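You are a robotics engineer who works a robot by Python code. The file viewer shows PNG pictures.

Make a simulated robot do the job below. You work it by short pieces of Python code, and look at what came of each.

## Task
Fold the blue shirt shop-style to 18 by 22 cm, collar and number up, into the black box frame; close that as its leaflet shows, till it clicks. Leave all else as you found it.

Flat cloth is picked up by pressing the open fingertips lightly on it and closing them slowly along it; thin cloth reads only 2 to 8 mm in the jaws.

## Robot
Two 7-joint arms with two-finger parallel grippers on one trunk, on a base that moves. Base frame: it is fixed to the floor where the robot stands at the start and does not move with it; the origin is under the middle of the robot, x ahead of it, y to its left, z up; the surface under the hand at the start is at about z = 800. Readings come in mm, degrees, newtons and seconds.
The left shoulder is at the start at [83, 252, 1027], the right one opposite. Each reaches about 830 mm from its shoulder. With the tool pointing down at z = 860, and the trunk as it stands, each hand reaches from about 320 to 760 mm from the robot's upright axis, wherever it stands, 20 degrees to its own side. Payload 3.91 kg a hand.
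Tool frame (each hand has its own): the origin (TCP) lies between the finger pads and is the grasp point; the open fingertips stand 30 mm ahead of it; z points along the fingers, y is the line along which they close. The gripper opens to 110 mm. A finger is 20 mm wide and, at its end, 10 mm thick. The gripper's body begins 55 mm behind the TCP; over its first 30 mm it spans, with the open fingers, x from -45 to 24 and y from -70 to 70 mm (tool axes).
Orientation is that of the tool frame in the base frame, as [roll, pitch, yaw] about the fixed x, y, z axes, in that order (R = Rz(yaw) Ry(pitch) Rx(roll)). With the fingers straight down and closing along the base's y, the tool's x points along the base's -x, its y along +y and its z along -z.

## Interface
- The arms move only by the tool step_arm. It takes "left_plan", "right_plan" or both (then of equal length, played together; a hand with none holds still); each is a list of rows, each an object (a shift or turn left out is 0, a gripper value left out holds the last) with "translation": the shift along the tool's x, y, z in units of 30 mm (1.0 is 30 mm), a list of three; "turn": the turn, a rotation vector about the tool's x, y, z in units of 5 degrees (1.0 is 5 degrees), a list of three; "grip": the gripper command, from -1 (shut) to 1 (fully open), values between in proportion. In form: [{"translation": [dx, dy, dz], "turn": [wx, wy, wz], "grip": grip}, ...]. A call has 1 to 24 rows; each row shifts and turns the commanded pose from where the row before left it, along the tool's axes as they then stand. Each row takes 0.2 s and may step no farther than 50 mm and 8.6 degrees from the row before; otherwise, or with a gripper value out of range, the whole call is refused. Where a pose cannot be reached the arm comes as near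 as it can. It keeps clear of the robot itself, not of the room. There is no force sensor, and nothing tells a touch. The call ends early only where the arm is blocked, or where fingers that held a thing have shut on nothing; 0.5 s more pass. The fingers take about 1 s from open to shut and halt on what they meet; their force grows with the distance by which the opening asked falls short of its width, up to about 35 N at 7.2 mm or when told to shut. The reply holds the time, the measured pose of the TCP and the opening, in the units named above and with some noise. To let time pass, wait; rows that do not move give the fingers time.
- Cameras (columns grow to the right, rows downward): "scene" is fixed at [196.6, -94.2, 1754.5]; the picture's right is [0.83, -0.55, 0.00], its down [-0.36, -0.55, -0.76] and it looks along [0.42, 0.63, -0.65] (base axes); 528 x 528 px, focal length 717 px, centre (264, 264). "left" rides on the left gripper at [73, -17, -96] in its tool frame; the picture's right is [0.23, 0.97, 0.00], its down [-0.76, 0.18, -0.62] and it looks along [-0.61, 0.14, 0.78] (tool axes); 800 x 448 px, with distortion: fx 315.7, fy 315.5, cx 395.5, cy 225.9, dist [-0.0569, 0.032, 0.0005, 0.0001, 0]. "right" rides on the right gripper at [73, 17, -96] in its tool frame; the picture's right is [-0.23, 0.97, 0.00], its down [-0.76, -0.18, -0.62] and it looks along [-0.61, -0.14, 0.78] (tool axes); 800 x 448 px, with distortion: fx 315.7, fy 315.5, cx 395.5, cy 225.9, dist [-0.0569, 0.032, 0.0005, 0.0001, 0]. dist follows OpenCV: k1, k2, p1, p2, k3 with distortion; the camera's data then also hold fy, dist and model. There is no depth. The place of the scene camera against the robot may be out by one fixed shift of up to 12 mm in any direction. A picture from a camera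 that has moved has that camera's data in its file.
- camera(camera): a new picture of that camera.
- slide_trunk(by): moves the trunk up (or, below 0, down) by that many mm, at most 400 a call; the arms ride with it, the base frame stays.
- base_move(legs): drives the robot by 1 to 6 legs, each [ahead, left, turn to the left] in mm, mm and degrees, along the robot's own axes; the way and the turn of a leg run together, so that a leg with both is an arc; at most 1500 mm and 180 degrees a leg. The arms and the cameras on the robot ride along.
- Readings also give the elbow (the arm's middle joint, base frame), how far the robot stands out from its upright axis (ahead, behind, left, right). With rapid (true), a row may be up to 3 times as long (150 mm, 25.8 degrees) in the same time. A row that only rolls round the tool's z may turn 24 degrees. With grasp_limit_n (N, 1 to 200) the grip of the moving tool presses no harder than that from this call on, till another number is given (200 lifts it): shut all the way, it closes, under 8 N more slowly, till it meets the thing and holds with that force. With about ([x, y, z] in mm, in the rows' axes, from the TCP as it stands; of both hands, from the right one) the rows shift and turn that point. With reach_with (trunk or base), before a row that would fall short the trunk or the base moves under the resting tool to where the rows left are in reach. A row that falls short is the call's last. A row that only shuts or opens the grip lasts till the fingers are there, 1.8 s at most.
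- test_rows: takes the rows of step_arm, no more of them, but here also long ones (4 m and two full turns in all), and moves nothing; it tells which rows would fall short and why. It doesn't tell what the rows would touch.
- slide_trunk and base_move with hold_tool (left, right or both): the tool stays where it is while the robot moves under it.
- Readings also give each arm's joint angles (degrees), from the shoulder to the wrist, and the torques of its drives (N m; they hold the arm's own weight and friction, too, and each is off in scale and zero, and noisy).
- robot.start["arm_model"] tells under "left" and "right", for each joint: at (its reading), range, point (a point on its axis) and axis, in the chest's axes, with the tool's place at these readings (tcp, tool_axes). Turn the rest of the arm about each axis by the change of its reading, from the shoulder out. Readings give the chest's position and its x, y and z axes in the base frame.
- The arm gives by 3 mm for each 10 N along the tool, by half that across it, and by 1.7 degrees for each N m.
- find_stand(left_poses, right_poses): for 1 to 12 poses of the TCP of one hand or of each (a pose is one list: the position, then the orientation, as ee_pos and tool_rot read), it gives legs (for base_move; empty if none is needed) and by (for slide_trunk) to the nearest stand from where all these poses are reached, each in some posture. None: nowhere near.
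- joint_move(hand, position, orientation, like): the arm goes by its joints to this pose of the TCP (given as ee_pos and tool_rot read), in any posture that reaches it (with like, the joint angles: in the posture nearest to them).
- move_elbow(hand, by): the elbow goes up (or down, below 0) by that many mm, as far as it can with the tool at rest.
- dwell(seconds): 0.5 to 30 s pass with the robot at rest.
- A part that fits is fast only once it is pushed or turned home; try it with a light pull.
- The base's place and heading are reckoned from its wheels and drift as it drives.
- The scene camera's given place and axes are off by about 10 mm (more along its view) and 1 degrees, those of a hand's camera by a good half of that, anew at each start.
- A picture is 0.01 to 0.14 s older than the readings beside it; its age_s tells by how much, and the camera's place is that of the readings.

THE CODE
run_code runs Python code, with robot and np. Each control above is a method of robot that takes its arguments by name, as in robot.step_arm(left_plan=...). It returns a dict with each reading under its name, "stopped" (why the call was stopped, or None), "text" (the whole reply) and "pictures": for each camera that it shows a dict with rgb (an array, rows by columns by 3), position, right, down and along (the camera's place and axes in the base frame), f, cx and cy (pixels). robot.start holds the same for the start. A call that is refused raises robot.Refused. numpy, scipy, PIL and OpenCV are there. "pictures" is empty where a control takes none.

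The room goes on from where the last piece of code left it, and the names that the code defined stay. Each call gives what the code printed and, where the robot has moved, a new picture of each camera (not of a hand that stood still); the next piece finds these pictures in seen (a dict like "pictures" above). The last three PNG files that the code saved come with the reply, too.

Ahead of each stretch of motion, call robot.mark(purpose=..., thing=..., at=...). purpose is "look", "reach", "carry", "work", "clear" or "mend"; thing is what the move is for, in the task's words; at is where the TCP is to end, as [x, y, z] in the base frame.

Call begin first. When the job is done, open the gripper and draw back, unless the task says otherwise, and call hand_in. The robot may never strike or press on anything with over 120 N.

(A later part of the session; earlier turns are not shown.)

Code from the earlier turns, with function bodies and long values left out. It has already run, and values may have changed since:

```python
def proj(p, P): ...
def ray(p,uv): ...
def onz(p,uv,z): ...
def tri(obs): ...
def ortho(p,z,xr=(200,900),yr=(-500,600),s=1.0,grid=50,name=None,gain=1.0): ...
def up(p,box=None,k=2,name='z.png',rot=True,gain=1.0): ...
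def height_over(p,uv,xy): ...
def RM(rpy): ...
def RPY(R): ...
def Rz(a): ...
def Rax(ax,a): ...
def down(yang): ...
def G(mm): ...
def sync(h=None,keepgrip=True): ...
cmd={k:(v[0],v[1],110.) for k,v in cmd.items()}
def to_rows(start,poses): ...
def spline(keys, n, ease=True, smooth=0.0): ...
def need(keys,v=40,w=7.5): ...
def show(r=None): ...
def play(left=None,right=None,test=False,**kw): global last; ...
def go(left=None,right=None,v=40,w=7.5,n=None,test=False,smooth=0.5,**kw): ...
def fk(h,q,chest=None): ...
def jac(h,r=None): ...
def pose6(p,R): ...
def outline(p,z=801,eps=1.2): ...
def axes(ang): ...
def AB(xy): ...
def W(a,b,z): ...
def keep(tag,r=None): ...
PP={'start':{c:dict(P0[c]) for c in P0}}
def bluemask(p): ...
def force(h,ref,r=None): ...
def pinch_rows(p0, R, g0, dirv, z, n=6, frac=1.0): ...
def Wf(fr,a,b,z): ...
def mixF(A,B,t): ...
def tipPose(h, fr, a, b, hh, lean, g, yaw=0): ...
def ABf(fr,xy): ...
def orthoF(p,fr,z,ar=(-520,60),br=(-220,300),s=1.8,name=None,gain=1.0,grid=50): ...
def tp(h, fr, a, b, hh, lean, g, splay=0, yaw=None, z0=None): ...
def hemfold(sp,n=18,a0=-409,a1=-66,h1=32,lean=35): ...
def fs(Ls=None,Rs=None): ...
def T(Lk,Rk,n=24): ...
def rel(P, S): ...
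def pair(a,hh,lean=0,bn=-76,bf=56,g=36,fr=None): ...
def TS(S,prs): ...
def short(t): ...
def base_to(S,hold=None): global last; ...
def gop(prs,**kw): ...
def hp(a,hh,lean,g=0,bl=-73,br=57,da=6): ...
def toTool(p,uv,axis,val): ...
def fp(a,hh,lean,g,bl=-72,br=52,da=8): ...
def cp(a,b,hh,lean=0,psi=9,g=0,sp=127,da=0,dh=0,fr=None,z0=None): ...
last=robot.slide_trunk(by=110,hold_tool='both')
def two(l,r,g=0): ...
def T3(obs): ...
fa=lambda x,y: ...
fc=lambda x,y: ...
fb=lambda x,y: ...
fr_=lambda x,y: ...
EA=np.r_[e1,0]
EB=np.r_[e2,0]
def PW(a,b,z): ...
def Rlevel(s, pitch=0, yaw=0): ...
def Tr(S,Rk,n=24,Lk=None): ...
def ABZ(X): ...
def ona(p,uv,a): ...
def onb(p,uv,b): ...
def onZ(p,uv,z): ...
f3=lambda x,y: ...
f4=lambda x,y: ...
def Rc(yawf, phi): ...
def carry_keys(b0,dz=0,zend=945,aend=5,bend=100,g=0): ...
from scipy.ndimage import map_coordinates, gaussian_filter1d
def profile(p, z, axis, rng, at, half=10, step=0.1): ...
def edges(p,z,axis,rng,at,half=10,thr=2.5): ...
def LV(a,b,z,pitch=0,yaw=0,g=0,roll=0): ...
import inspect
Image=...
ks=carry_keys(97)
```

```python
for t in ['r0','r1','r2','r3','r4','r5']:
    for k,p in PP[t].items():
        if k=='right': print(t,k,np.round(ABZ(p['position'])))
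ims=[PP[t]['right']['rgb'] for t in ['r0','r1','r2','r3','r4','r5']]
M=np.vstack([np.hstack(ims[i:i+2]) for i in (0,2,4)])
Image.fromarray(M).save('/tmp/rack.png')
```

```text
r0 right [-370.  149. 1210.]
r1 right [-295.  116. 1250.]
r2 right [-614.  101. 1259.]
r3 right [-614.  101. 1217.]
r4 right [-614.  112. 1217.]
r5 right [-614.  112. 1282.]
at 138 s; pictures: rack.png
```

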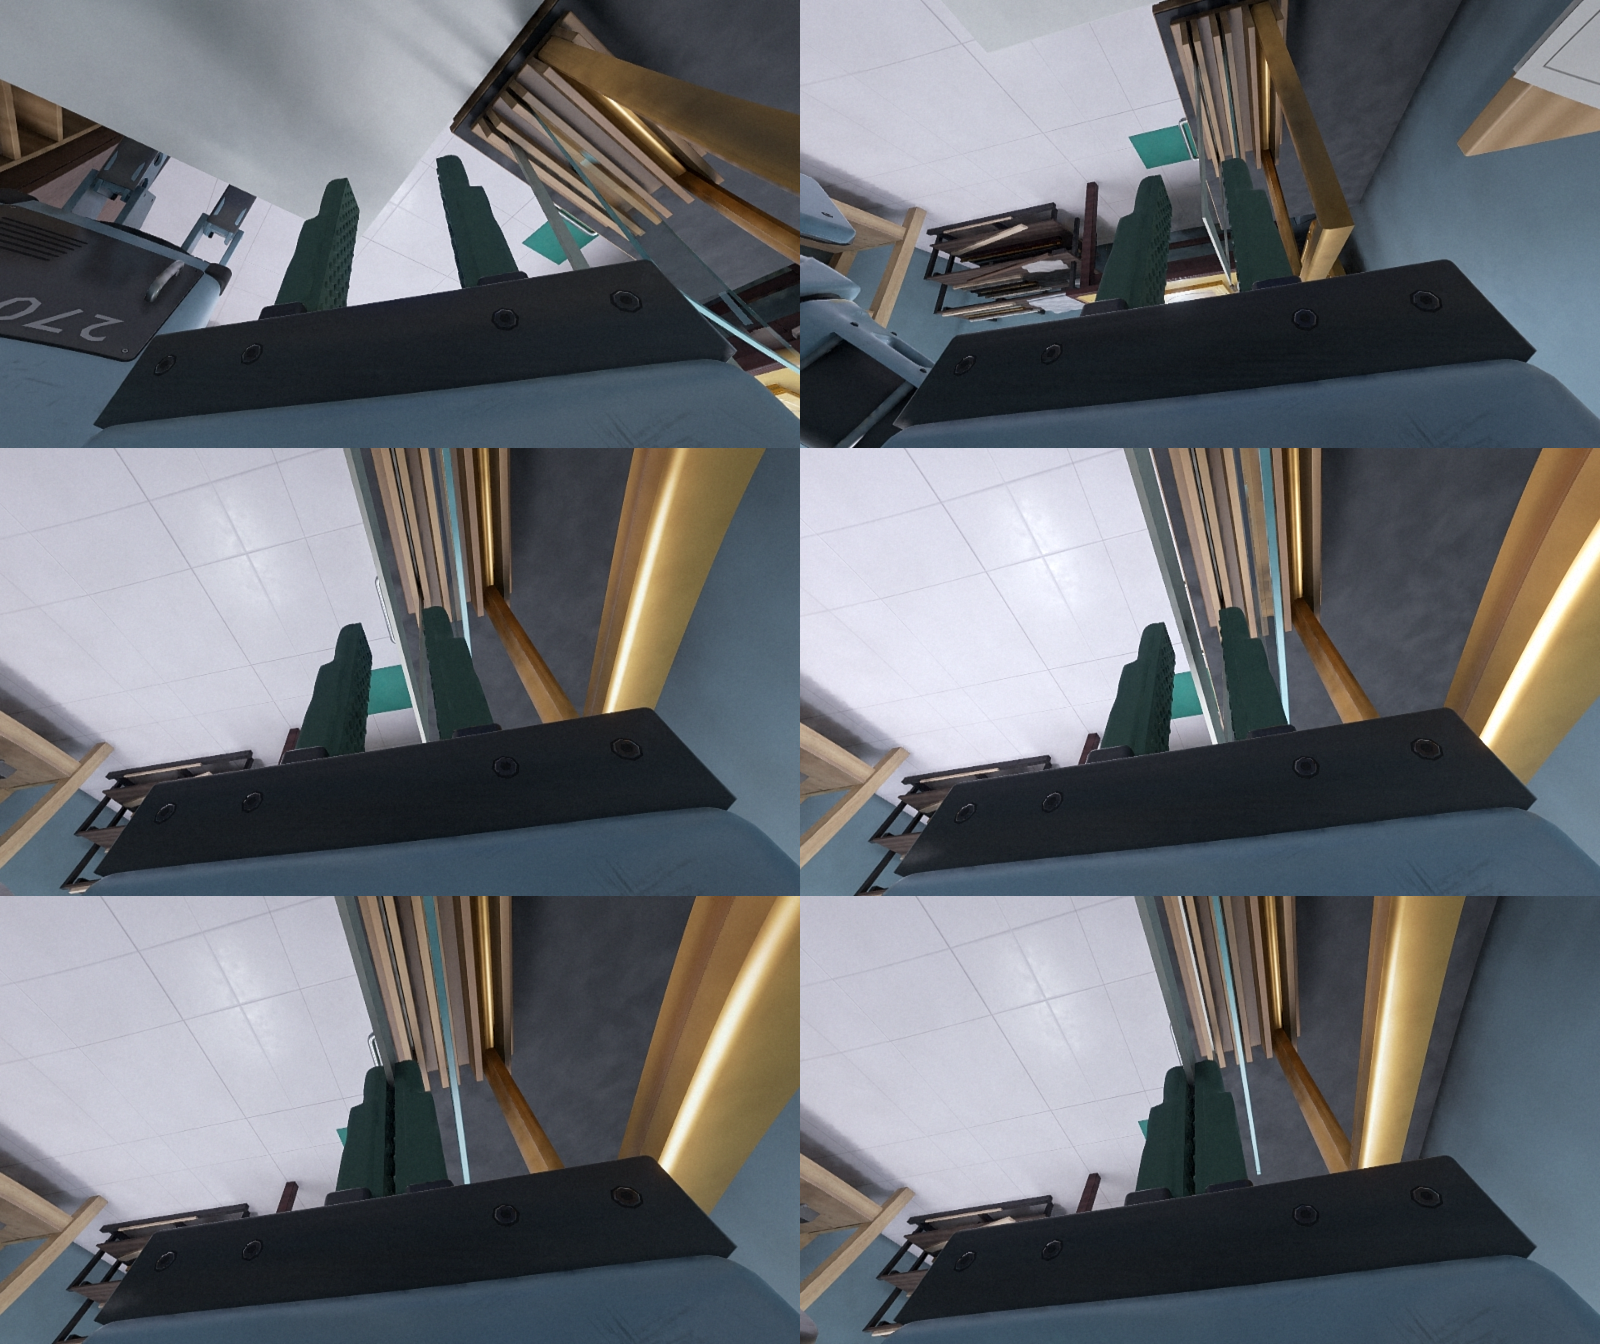

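```python
Lk=[(PW(308,101,925),down(99),0),(PW(280,88,975),down(99),0),(PW(160,22,1052),down(99),0)]
Rk=[(PW(-110,100,985),Rc(1,74),20),(PW(-215,96,1085),Rc(1,44),22),(PW(-335,84,1145),Rc(.7,12),24),(PW(-470,88,1168),Rc(.25,0),24),(PW(-610,112,1165),Rc(0,0),24),(PW(-686,120,1152),Rc(0,0),24)]
print(need([cmd['right']]+Rk,45,7.8))
go(left=Lk,right=Rk,v=45,w=7.8,test=True);
```

```text
25
every row is in reach
at 138 s; pictures: scene
```

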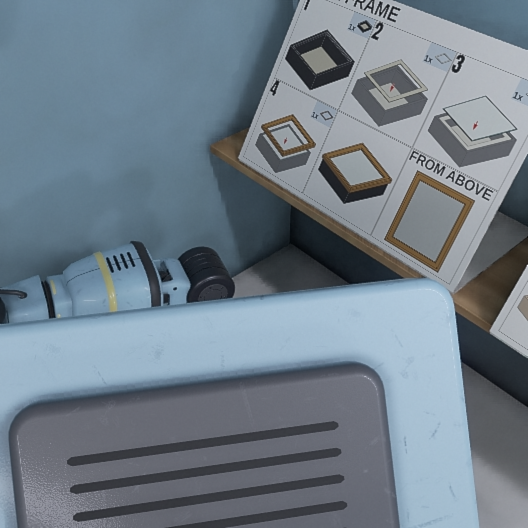

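```python
robot.mark(purpose="reach",thing="glass pane",at=[float(x) for x in PW(-686,120,1152)])
r=go(left=Lk,right=Rk,v=45,w=7.8,n=24)
show()
keep('g1')
print(last['right_joint angles'],last['right_elbow'])
up(PP['g1']['left'],None,2,'/tmp/z1.png',rot=False)
up(PP['g1']['right'],None,2,'/tmp/z2.png',rot=False)
```

```text
left [466.8, 383.7, 1053.1] [-179.8, -0.1, -171.1] open 0.0 err [0.1 0.2 1.1] elbow [229.0, 570.1, 1177.1]
    q [136.5, 71.7, -91.2, 122.9, 104.8, -101.0, 52.5] tau [10.21, -3.63, 8.15, -1.5, 0.03, -0.01, 0.0]
right [695.1, -438.3, 1151.2] [180.0, -0.1, 99.0] open 24.0 err [-0.7 -1.5 -0.8] elbow [424.1, -511.9, 1213.2]
    q [146.4, 64.9, -95.0, 76.2, -82.7, 113.8, -77.6] tau [14.32, -7.86, 7.56, -1.37, -0.09, -0.36, 0.18]
t 143.2 stopped None base [128.0, -11.8, 9.0] chest [175.3, -4.2, 1142.4] [0.8793, 0.1393, -0.4555] [-397.0, 118.0]
[146.4, 64.9, -95.0, 76.2, -82.7, 113.8, -77.6] [424.1, -511.9, 1213.2]
at 143 s; pictures: scene, right, left, z1.png, z2.png
```

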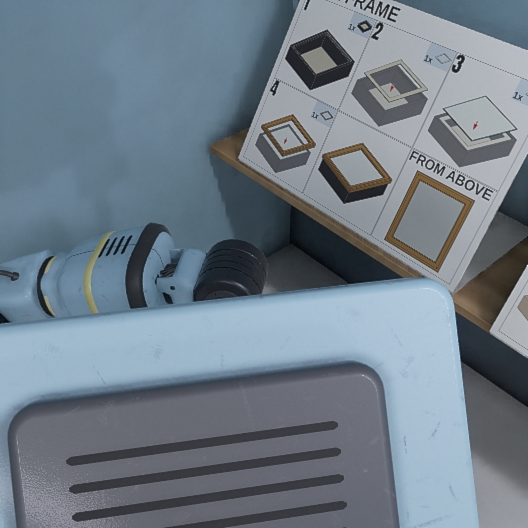

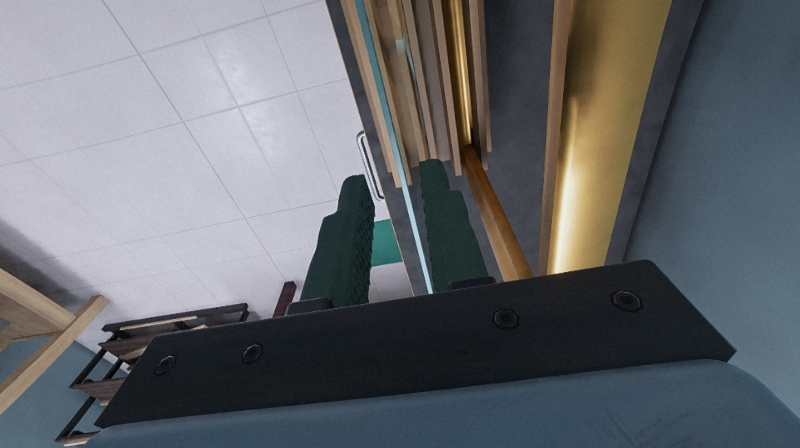

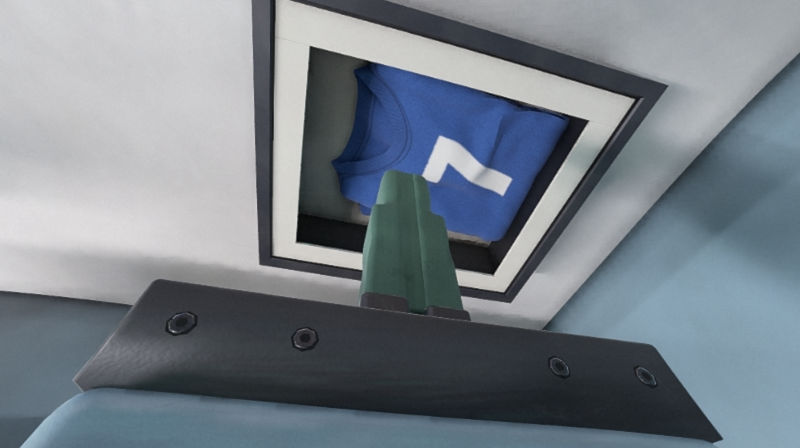

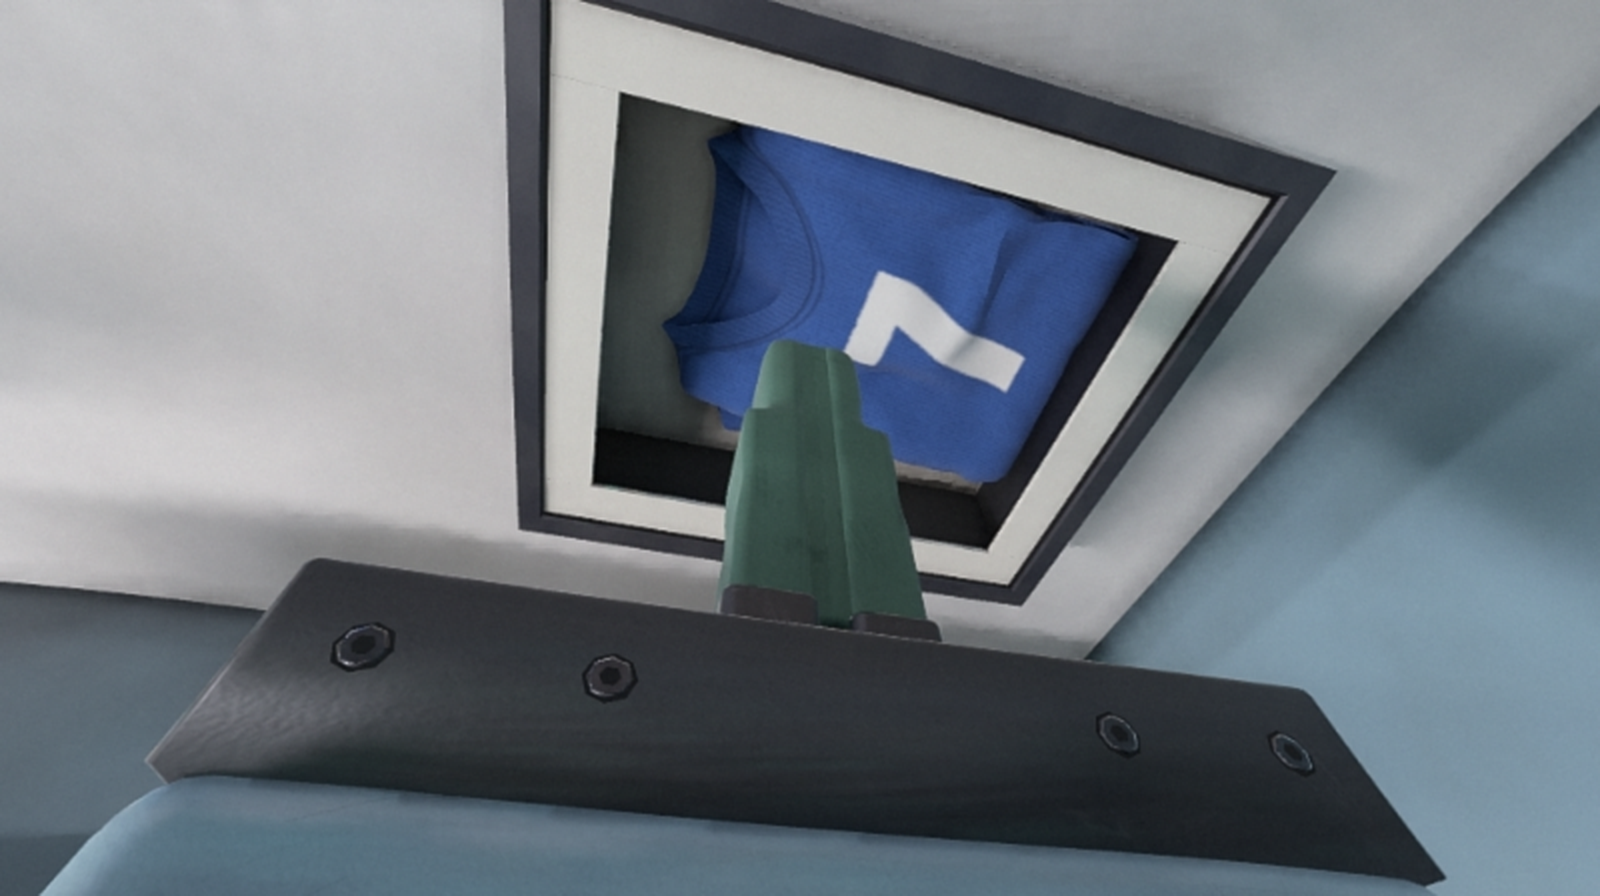

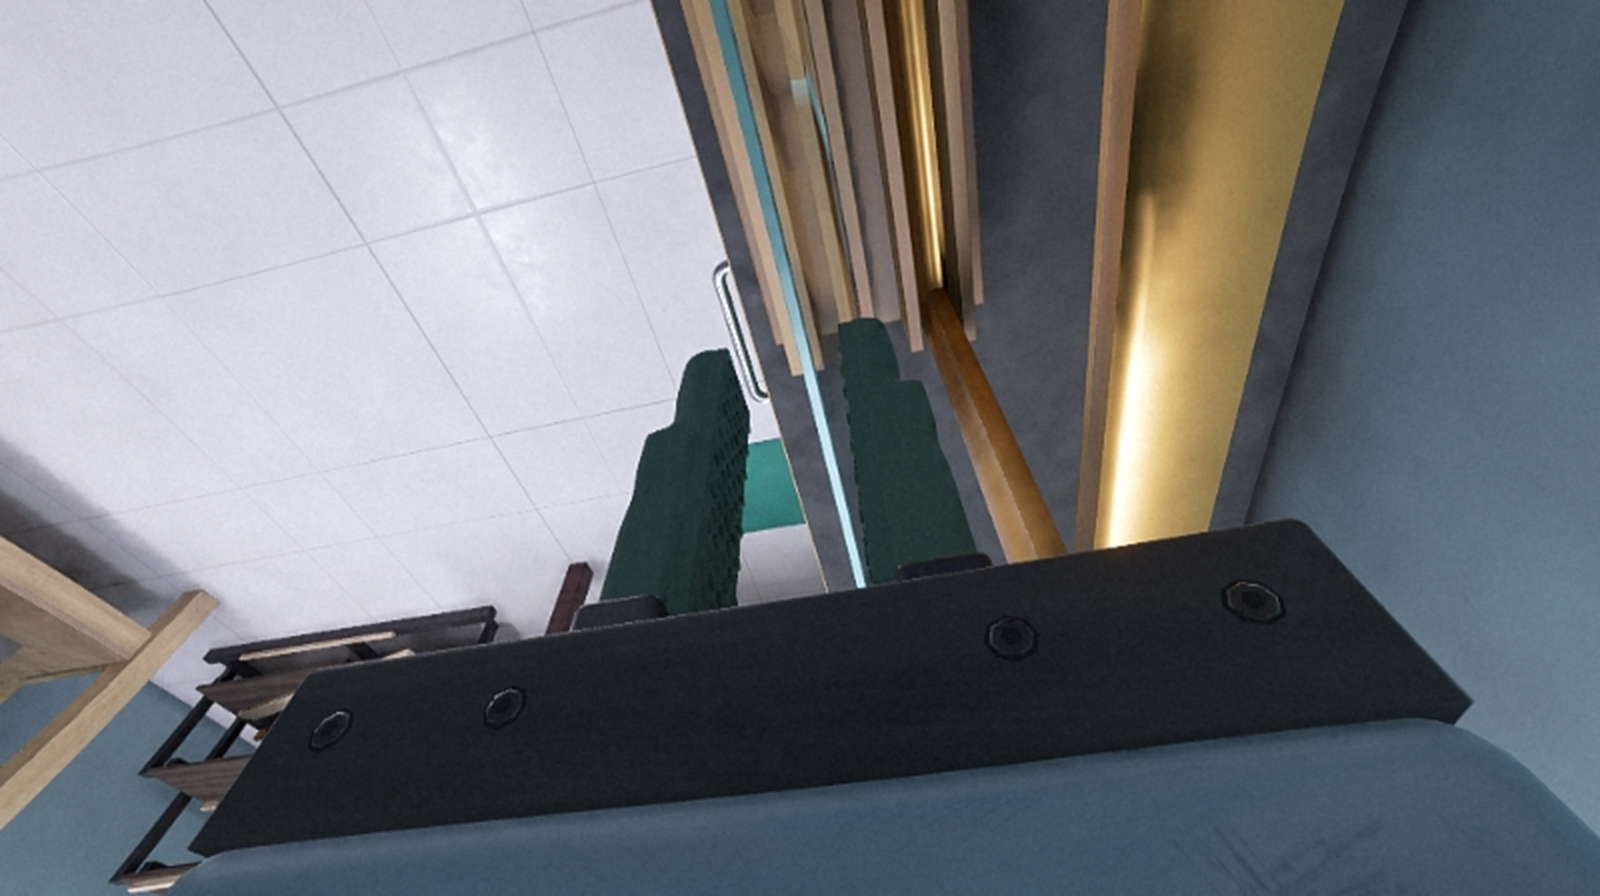

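```python
def cyanline(p,rows,c0,c1):
    im=p['rgb'].astype(float);out=[]
    for v in rows:
        s=(im[v-1:v+2,c0:c1,1]+im[v-1:v+2,c0:c1,2]).mean(0)/2-im[v-1:v+2,c0:c1,0].mean(0)
        s=np.where((s>18)&(im[v,c0:c1,1]>110),s,0)
        if s.sum()>0: out.append((c0+(s*np.arange(len(s))).sum()/s.sum(),v,(s>0).sum()))
    return out
L1=cyanline(PP['g1']['right'],[10,60,110,160,200,240,280],345,440);print(np.round(L1,1))
for z in (1100,1106,1112):
    print(z,[np.round(onZ(PP['g1']['right'],(u,v),z),1)[:2] for u,v,_ in L1])
L5=cyanline(PP['r5']['right'],[120,160,200,240,270],425,470);print(np.round(L5,1))
L3=cyanline(PP['r3']['right'],[20,80,120,160,200,240],455,500);print(np.round(L3,1))
for z in (1100,1106,1112):
    print(z,[np.round(onZ(PP['r5']['right'],(u,v),z),1)[:2] for u,v,_ in L5],[np.round(onZ(PP['r3']['right'],(u,v),z),1)[:2] for u,v,_ in L3])
```

```text
[[359.8  10.    6. ]
 [378.4  60.    8. ]
 [385.5 110.    6. ]
 [398.  160.    5. ]
 [407.5 200.    6. ]
 [387.5 240.   30. ]
 [427.1 280.    5. ]]
1100 [array([-620.7,  120.3]), array([-639.6,  122.7]), array([-660.7,  120.5]), array([-686.8,  120.4]), array([-711.8,  120.2]), array([-737.8,  102.2]), array([-779.1,  119.9])]
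1106 [array([-620.5,  120.9]), array([-638.6,  123.3]), array([-658.9,  121.1]), array([-683.8,  121.1]), array([-707.8,  120.8]), array([-732.7,  103.6]), array([-772.4,  120.5])]
1112 [array([-620.2,  121.6]), array([-637.6,  123.8]), array([-657. ,  121.7]), array([-680.9,  121.7]), array([-703.8,  121.5]), array([-727.7,  105. ]), array([-765.7,  121.2])]
[[434.1 120.    5. ]
 [441.  160.    5. ]
 [447.  200.    5. ]
 [453.  240.    5. ]
 [457.5 270.    4. ]]
[[465.3  20.    9. ]
 [470.9  80.    9. ]
 [474.1 120.    9. ]
 [477.6 160.    8. ]
 [480.5 200.    8. ]
 [483.5 240.    8. ]]
1100 [array([-682.6,  119.9]), array([-709. ,  120.2]), array([-740.1,  120. ]), array([-777.7,  119.8]), array([-811.5,  119.7])] [array([-628.3,  121.1]), array([-646.8,  121.2]), array([-661.4,  121.2]), array([-678.4,  121.2]), array([-698.5,  121.1]), array([-722.8,  121. ])]
1106 [array([-680.3,  119.7]), array([-705.9,  120. ]), array([-736. ,  119.7]), array([-772.3,  119.6]), array([-805. ,  119.4])] [array([-627.6,  120.1]), array([-645.1,  120.2]), array([-659. ,  120.2]), array([-675.1,  120.2]), array([-694.2,  120.1]), array([-717.2,  120. ])]
1112 [array([-678. ,  119.4]), array([-702.8,  119.7]), array([-731.8,  119.5]), array([-766.9,  119.3]), array([-798.4,  119.2])] [array([-626.8,  119.1]), array([-643.4,  119.2]), array([-656.5,  119.1]), array([-671.8,  119.2]), array([-689.8,  119.1]), array([-711.6,  119. ])]
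at 143 s; pictures: none, as the robot has not moved
```

```python
def prof_row(p,v,c0,c1,thr=6):
    g=p['rgb'][v-1:v+2,c0:c1].astype(float).mean(0)
    d=np.linalg.norm(gaussian_filter1d(g,0.8,axis=0,order=1),axis=1)
    return [c0+i for i in range(1,len(d)-1) if d[i]>thr and d[i]>=d[i-1] and d[i]>d[i+1]]
for t,v,c0,c1 in [('g1',150,520,720),('g1',240,520,720),('r5',150,530,720),('r5',240,530,720),('r2',150,570,799),('r2',240,570,799),('r3',240,620,799),('r4',240,590,799)]:
    p=PP[t]['right'];us=prof_row(p,v,c0,c1,5)
    print(t,v,us)
    for z in (1130,1140,1150,1160): print('   ',z,[round(float(onZ(p,(u,v),z)[1]),1) for u in us])
up(PP['r1']['right'],(440,0,620,290),5,'/tmp/z1.png',rot=False,gain=1.2)
```

```text
g1 150 [545, 549, 558, 567, 573, 592, 632, 654, 657, 661]
    1130 [181.8, 183.3, 186.9, 190.5, 192.9, 200.4, 216.4, 225.1, 226.3, 227.8]
    1140 [177.8, 179.3, 182.5, 185.8, 188.0, 194.9, 209.4, 217.4, 218.5, 219.9]
    1150 [173.9, 175.2, 178.1, 181.1, 183.1, 189.3, 202.5, 209.7, 210.7, 212.0]
    1160 [169.9, 171.1, 173.7, 176.4, 178.2, 183.8, 195.6, 202.1, 202.9, 204.1]
g1 240 [539, 546, 550, 557, 563, 570, 573, 577, 582, 593, 610, 628, 633]
    1130 [181.7, 185.1, 187.0, 190.5, 193.4, 196.9, 198.3, 200.3, 202.8, 208.2, 216.6, 225.6, 228.0]
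    1140 [177.7, 180.8, 182.6, 185.8, 188.5, 191.6, 193.0, 194.8, 197.0, 202.0, 209.7, 217.8, 220.1]
    1150 [173.8, 176.6, 178.2, 181.1, 183.5, 186.4, 187.6, 189.2, 191.3, 195.8, 202.7, 210.1, 212.2]
    1160 [169.9, 172.4, 173.8, 176.4, 178.6, 181.1, 182.2, 183.7, 185.5, 189.5, 195.8, 202.4, 204.3]
r5 150 [560, 565, 572, 578, 584, 591, 597, 602, 611, 627, 651, 656]
    1130 [180.7, 183.3, 186.9, 190.1, 193.2, 196.9, 200.0, 202.6, 207.3, 215.7, 228.2, 230.8]
    1140 [176.2, 178.6, 182.0, 184.9, 187.9, 191.3, 194.2, 196.7, 201.1, 208.9, 220.6, 223.0]
    1150 [171.7, 173.9, 177.1, 179.8, 182.5, 185.7, 188.4, 190.7, 194.8, 202.1, 213.0, 215.2]
    1160 [167.2, 169.3, 172.2, 174.7, 177.2, 180.1, 182.7, 184.8, 188.5, 195.3, 205.3, 207.4]
r5 240 [531, 546, 551, 562, 566, 571, 574, 578, 586, 590, 606, 625, 627, 631]
    1130 [167.7, 177.3, 180.5, 187.6, 190.2, 193.4, 195.3, 197.9, 203.1, 205.7, 216.1, 228.5, 229.8, 232.4]
    1140 [164.1, 173.0, 176.0, 182.6, 185.0, 188.1, 189.9, 192.3, 197.1, 199.6, 209.3, 220.9, 222.1, 224.5]
    1150 [160.4, 168.7, 171.5, 177.7, 179.9, 182.7, 184.4, 186.6, 191.1, 193.4, 202.4, 213.2, 214.3, 216.6]
    1160 [156.7, 164.4, 167.0, 172.7, 174.8, 177.4, 178.9, 181.0, 185.2, 187.3, 195.6, 205.5, 206.6, 208.7]
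r2 150 [605, 629, 634, 644, 651, 655, 698]
    1130 [179.6, 190.3, 192.5, 197.0, 200.1, 201.8, 220.7]
    1140 [173.5, 183.4, 185.4, 189.5, 192.4, 194.1, 211.5]
    1150 [167.4, 176.5, 178.4, 182.1, 184.8, 186.3, 202.2]
    1160 [161.3, 169.6, 171.3, 174.7, 177.1, 178.5, 193.0]
r2 240 [588, 595, 598, 608, 612, 619, 628, 632, 637, 662]
    1130 [179.7, 183.6, 185.3, 190.8, 193.1, 197.0, 202.0, 204.2, 207.0, 220.9]
    1140 [173.7, 177.2, 178.8, 183.9, 186.0, 189.6, 194.2, 196.2, 198.8, 211.6]
    1150 [167.6, 170.9, 172.3, 177.0, 178.8, 182.1, 186.4, 188.3, 190.6, 202.3]
    1160 [161.5, 164.5, 165.8, 170.0, 171.7, 174.7, 178.6, 180.3, 182.4, 193.1]
r3 240 [649, 669, 674, 676, 703, 720, 726]
    1130 [177.0, 184.5, 186.3, 187.1, 196.9, 203.0, 205.1]
    1140 [168.3, 174.9, 176.5, 177.2, 185.9, 191.3, 193.2]
    1150 [159.6, 165.3, 166.8, 167.3, 174.9, 179.6, 181.3]
    1160 [150.9, 155.8, 157.0, 157.5, 163.9, 167.9, 169.3]
r4 240 [623, 646, 668, 671, 685, 721, 762]
    1130 [178.1, 186.7, 194.9, 196.0, 201.2, 214.2, 228.3]
    1140 [170.5, 178.1, 185.4, 186.4, 190.9, 202.5, 215.0]
    1150 [162.9, 169.6, 175.9, 176.7, 180.7, 190.7, 201.6]
    1160 [155.4, 161.0, 166.3, 167.1, 170.5, 179.0, 188.2]
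at 143 s; pictures: z1.png
```

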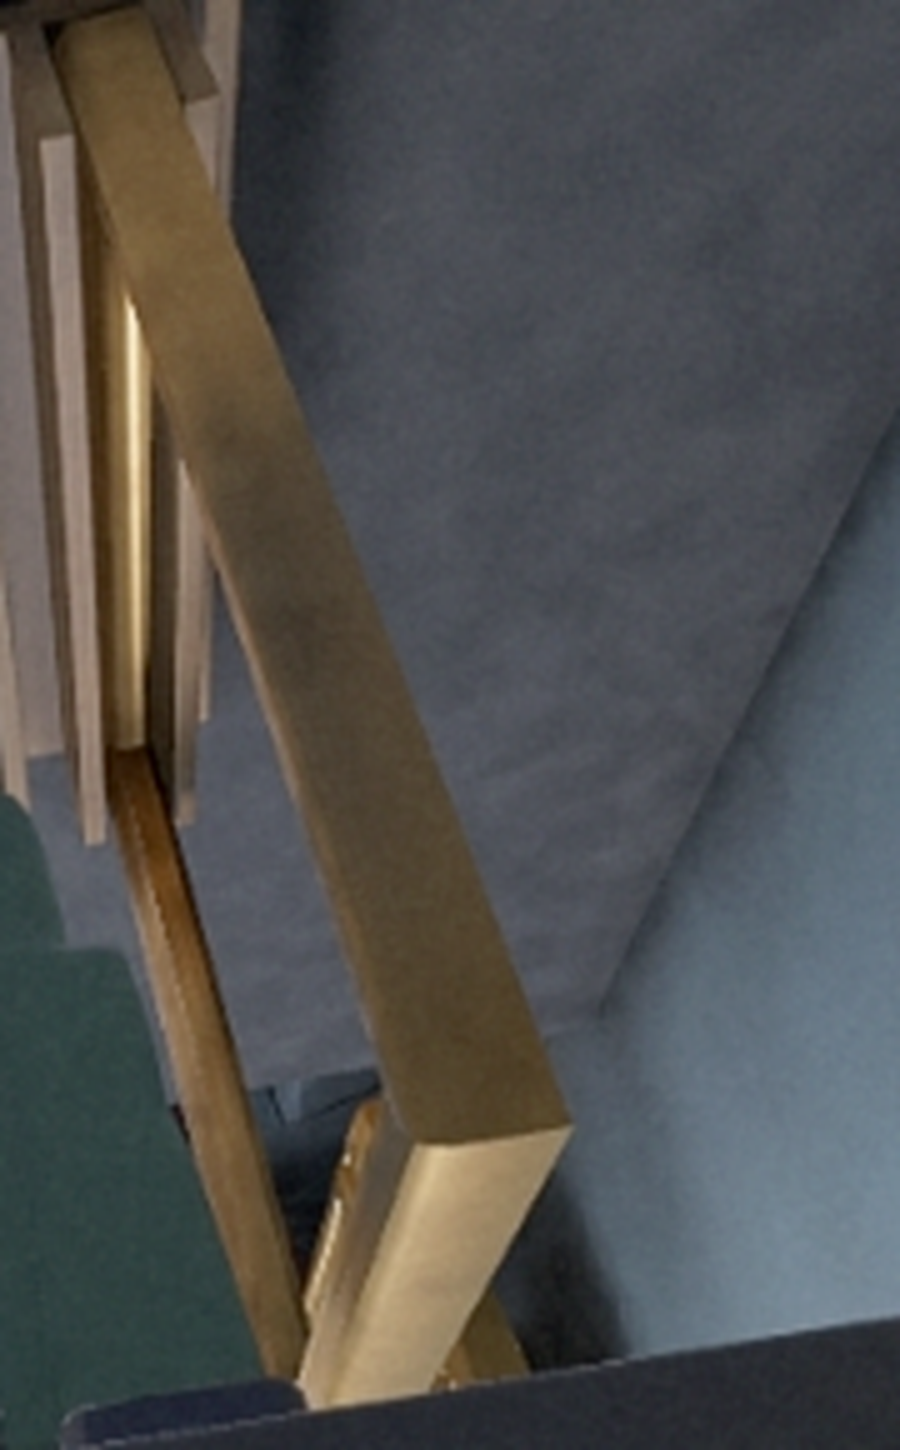

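```python
robot.mark(purpose="reach",thing="glass pane",at=[float(x) for x in PW(-686,135.5,1104)])
Rg=Rc(0,0)
rows=[(PW(-686,120.5,z),Rg,24) for z in (1142,1124,1109,1104)]+[(PW(-686,b,1104),Rg,g) for b,g in ((124,19),(129,13),(133.5,7),(135.5,0),(135.5,0))]
r=play(right=rows);show();keep('g2')
up(PP['g2']['right'],(250,0,650,330),3,'/tmp/z1.png',rot=False,gain=1.2)
```

```text
left [466.7, 383.6, 1053.0] [-179.8, -0.2, -171.1] open 0.0 err [0.  0.1 1. ] elbow [230.0, 570.1, 1175.9]
    q [136.7, 71.7, -91.1, 122.8, 105.0, -101.2, 52.5] tau [10.49, -3.47, 8.24, -1.25, -0.02, -0.03, 0.05]
right [710.9, -435.4, 1103.5] [179.7, 0.0, 98.9] open 2.7 err [-0.2 -1.  -0.5] elbow [425.8, -514.0, 1201.1]
    q [143.6, 65.5, -99.3, 77.5, -82.5, 106.5, -77.7] tau [14.0, -7.35, 7.79, -1.96, 0.09, 0.06, 0.06]
t 145.1 stopped None base [128.0, -11.9, 9.0] chest [175.6, -4.3, 1141.4] [0.8785, 0.1393, -0.457] [-397.0, 118.0]
at 145 s; pictures: scene, right, z1.png
```

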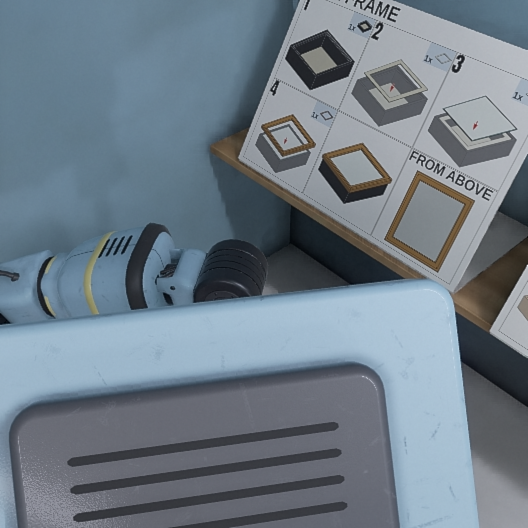

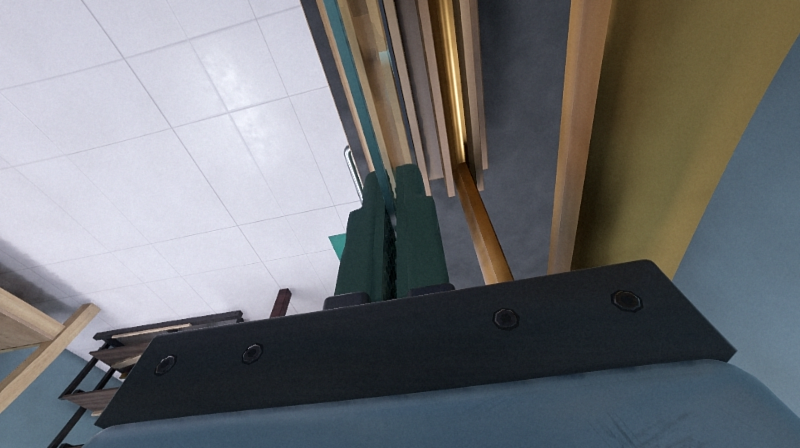

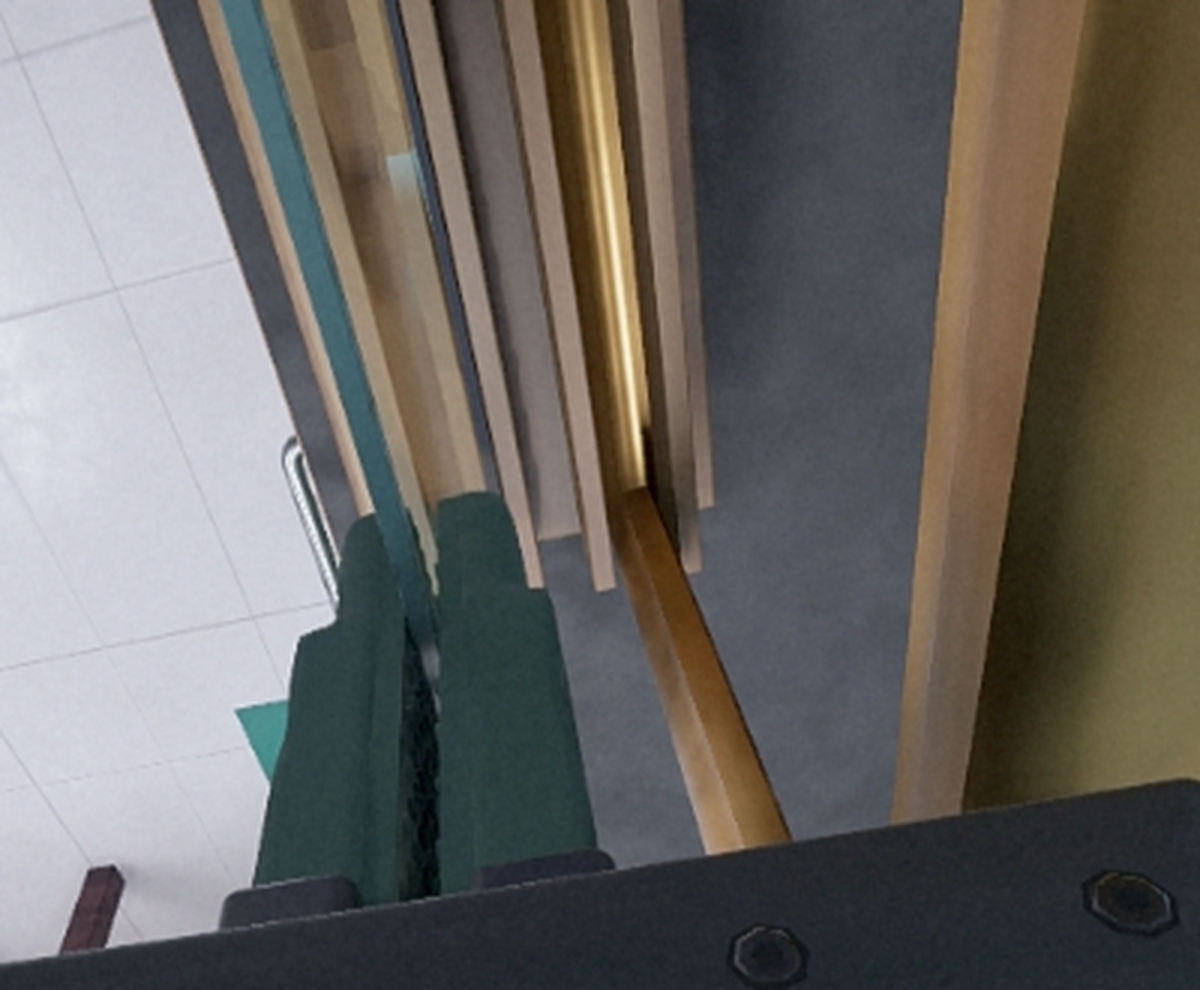

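```python
robot.mark(purpose="carry",thing="glass pane",at=[float(x) for x in PW(14,102.7,896)])
ref=last
r=go(right=[(PW(-686,135.5,1176),Rg,0)],v=22);show();keep('g3')
print(force('right',ref))
up(PP['g3']['right'],(250,0,650,330),3,'/tmp/z1.png',rot=False,gain=1.2)
```

```text
left [466.9, 383.5, 1053.0] [-179.8, -0.2, -171.1] open 0.0 err [0.2 0.  1. ] elbow [230.0, 570.1, 1175.9]
    q [136.7, 71.7, -91.1, 122.8, 105.0, -101.2, 52.5] tau [10.39, -3.31, 8.15, -1.45, 0.01, -0.03, 0.04]
right [710.5, -436.2, 1175.8] [-179.8, -0.1, 98.9] open 2.7 err [-0.6 -1.8 -0.2] elbow [439.9, -493.1, 1230.1]
    q [148.7, 59.8, -96.0, 68.1, -82.8, 115.7, -80.8] tau [15.93, -8.01, 8.17, -1.63, -0.12, -0.39, 0.15]
t 146.7 stopped None base [128.0, -11.8, 9.0] chest [175.7, -4.4, 1141.4] [0.8785, 0.1393, -0.4571] [-397.0, 118.0]
[-1.1 -0.1 -3.5]
at 147 s; pictures: scene, right, z1.png
```

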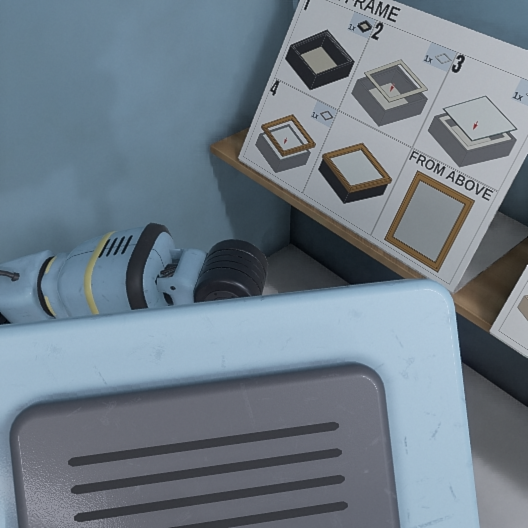

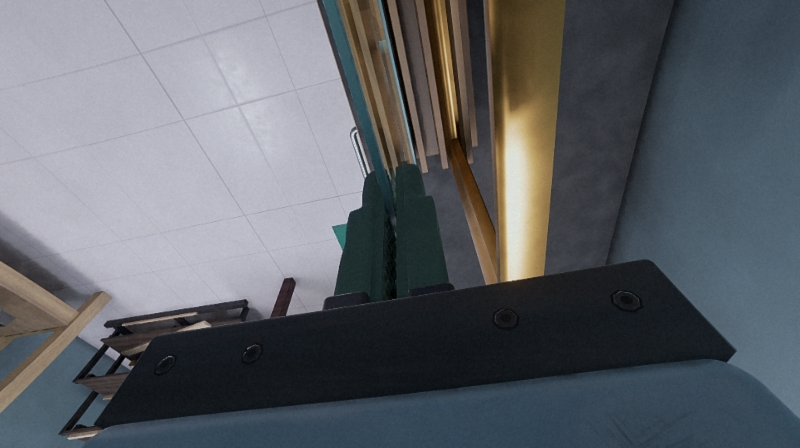

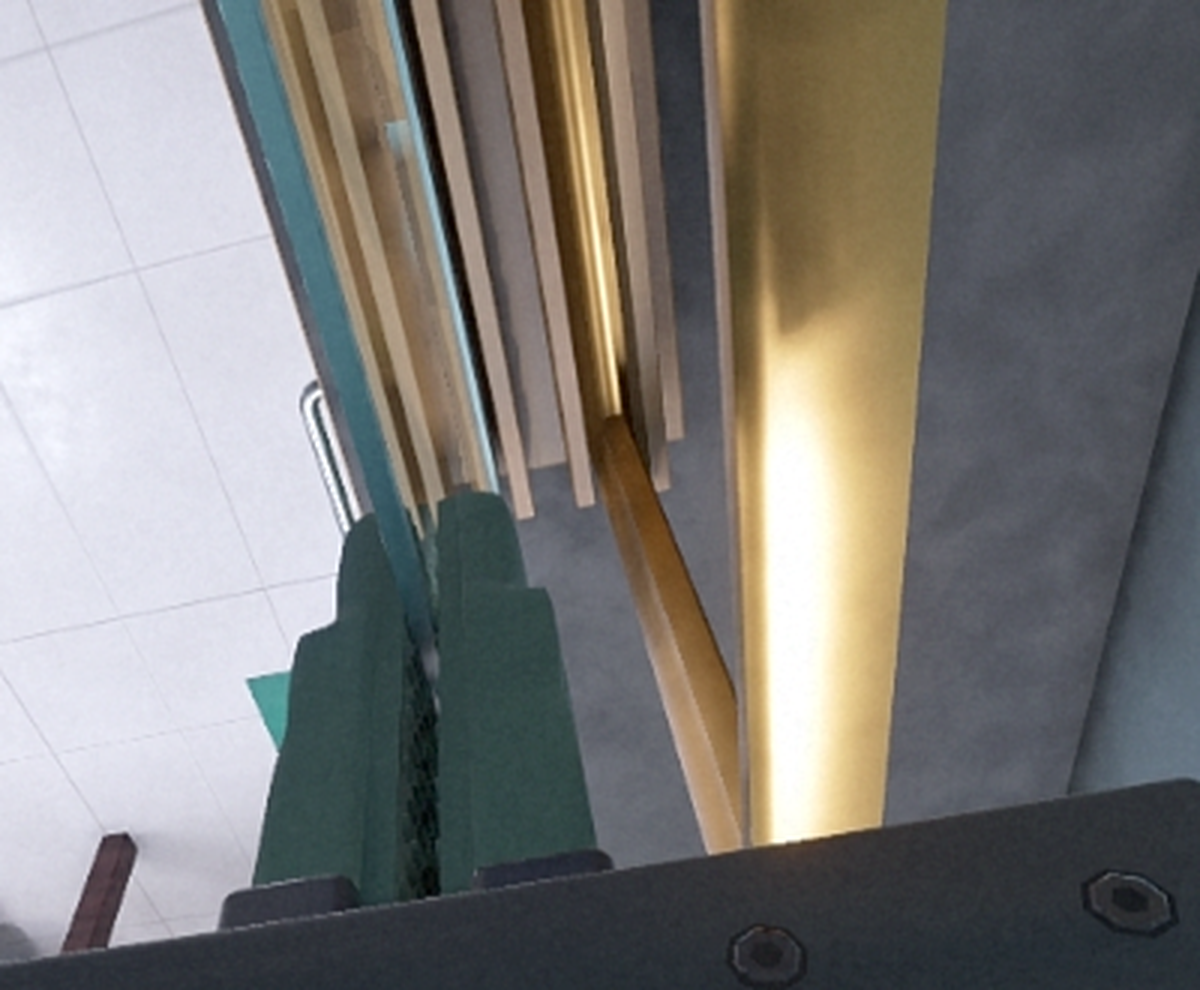

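```python
Rk=[(PW(-600,95,1183),Rc(0,0),0),(PW(-450,50,1180),Rc(.28,0),0),(PW(-335,70,1165),Rc(.75,9),0),(PW(-240,92,1142),Rc(1,36),0),(PW(-162,100,1074),Rc(1,62),0),(PW(-85,101,998),Rc(1,80),0),(PW(8,102,942),Rc(1,90),0)]
r=go(right=Rk,v=38,w=7,test=True)
if 'every row is in reach' in r['text']:
    r=go(right=Rk,v=38,w=7);show();keep('g4')
    up(PP['g4']['left'],None,2,'/tmp/z1.png',rot=False)
    up(PP['g4']['right'],None,2,'/tmp/z2.png',rot=False)
```

```text
every row is in reach
left [467.0, 383.7, 1053.0] [-179.8, -0.2, -171.1] open 0.0 err [0.3 0.2 1. ] elbow [229.0, 570.0, 1176.9]
    q [136.4, 71.7, -91.3, 122.9, 104.8, -101.0, 52.4] tau [10.09, -3.03, 8.31, -1.3, 0.0, 0.0, 0.01]
right [568.5, 244.8, 940.7] [-90.6, -0.1, 9.1] open 2.7 err [-1.  -1.1 -1.3] elbow [500.1, -235.0, 932.9]
    q [78.5, 9.5, -71.4, 84.3, -52.2, 24.2, 14.1] tau [17.3, -4.75, 9.24, 4.97, 0.7, -0.82, 0.0]
t 153.6 stopped None base [128.0, -11.9, 9.0] chest [175.5, -4.0, 1142.8] [0.8794, 0.1393, -0.4552] [-397.0, 118.0]
at 154 s; pictures: scene, right, z1.png, z2.png
```

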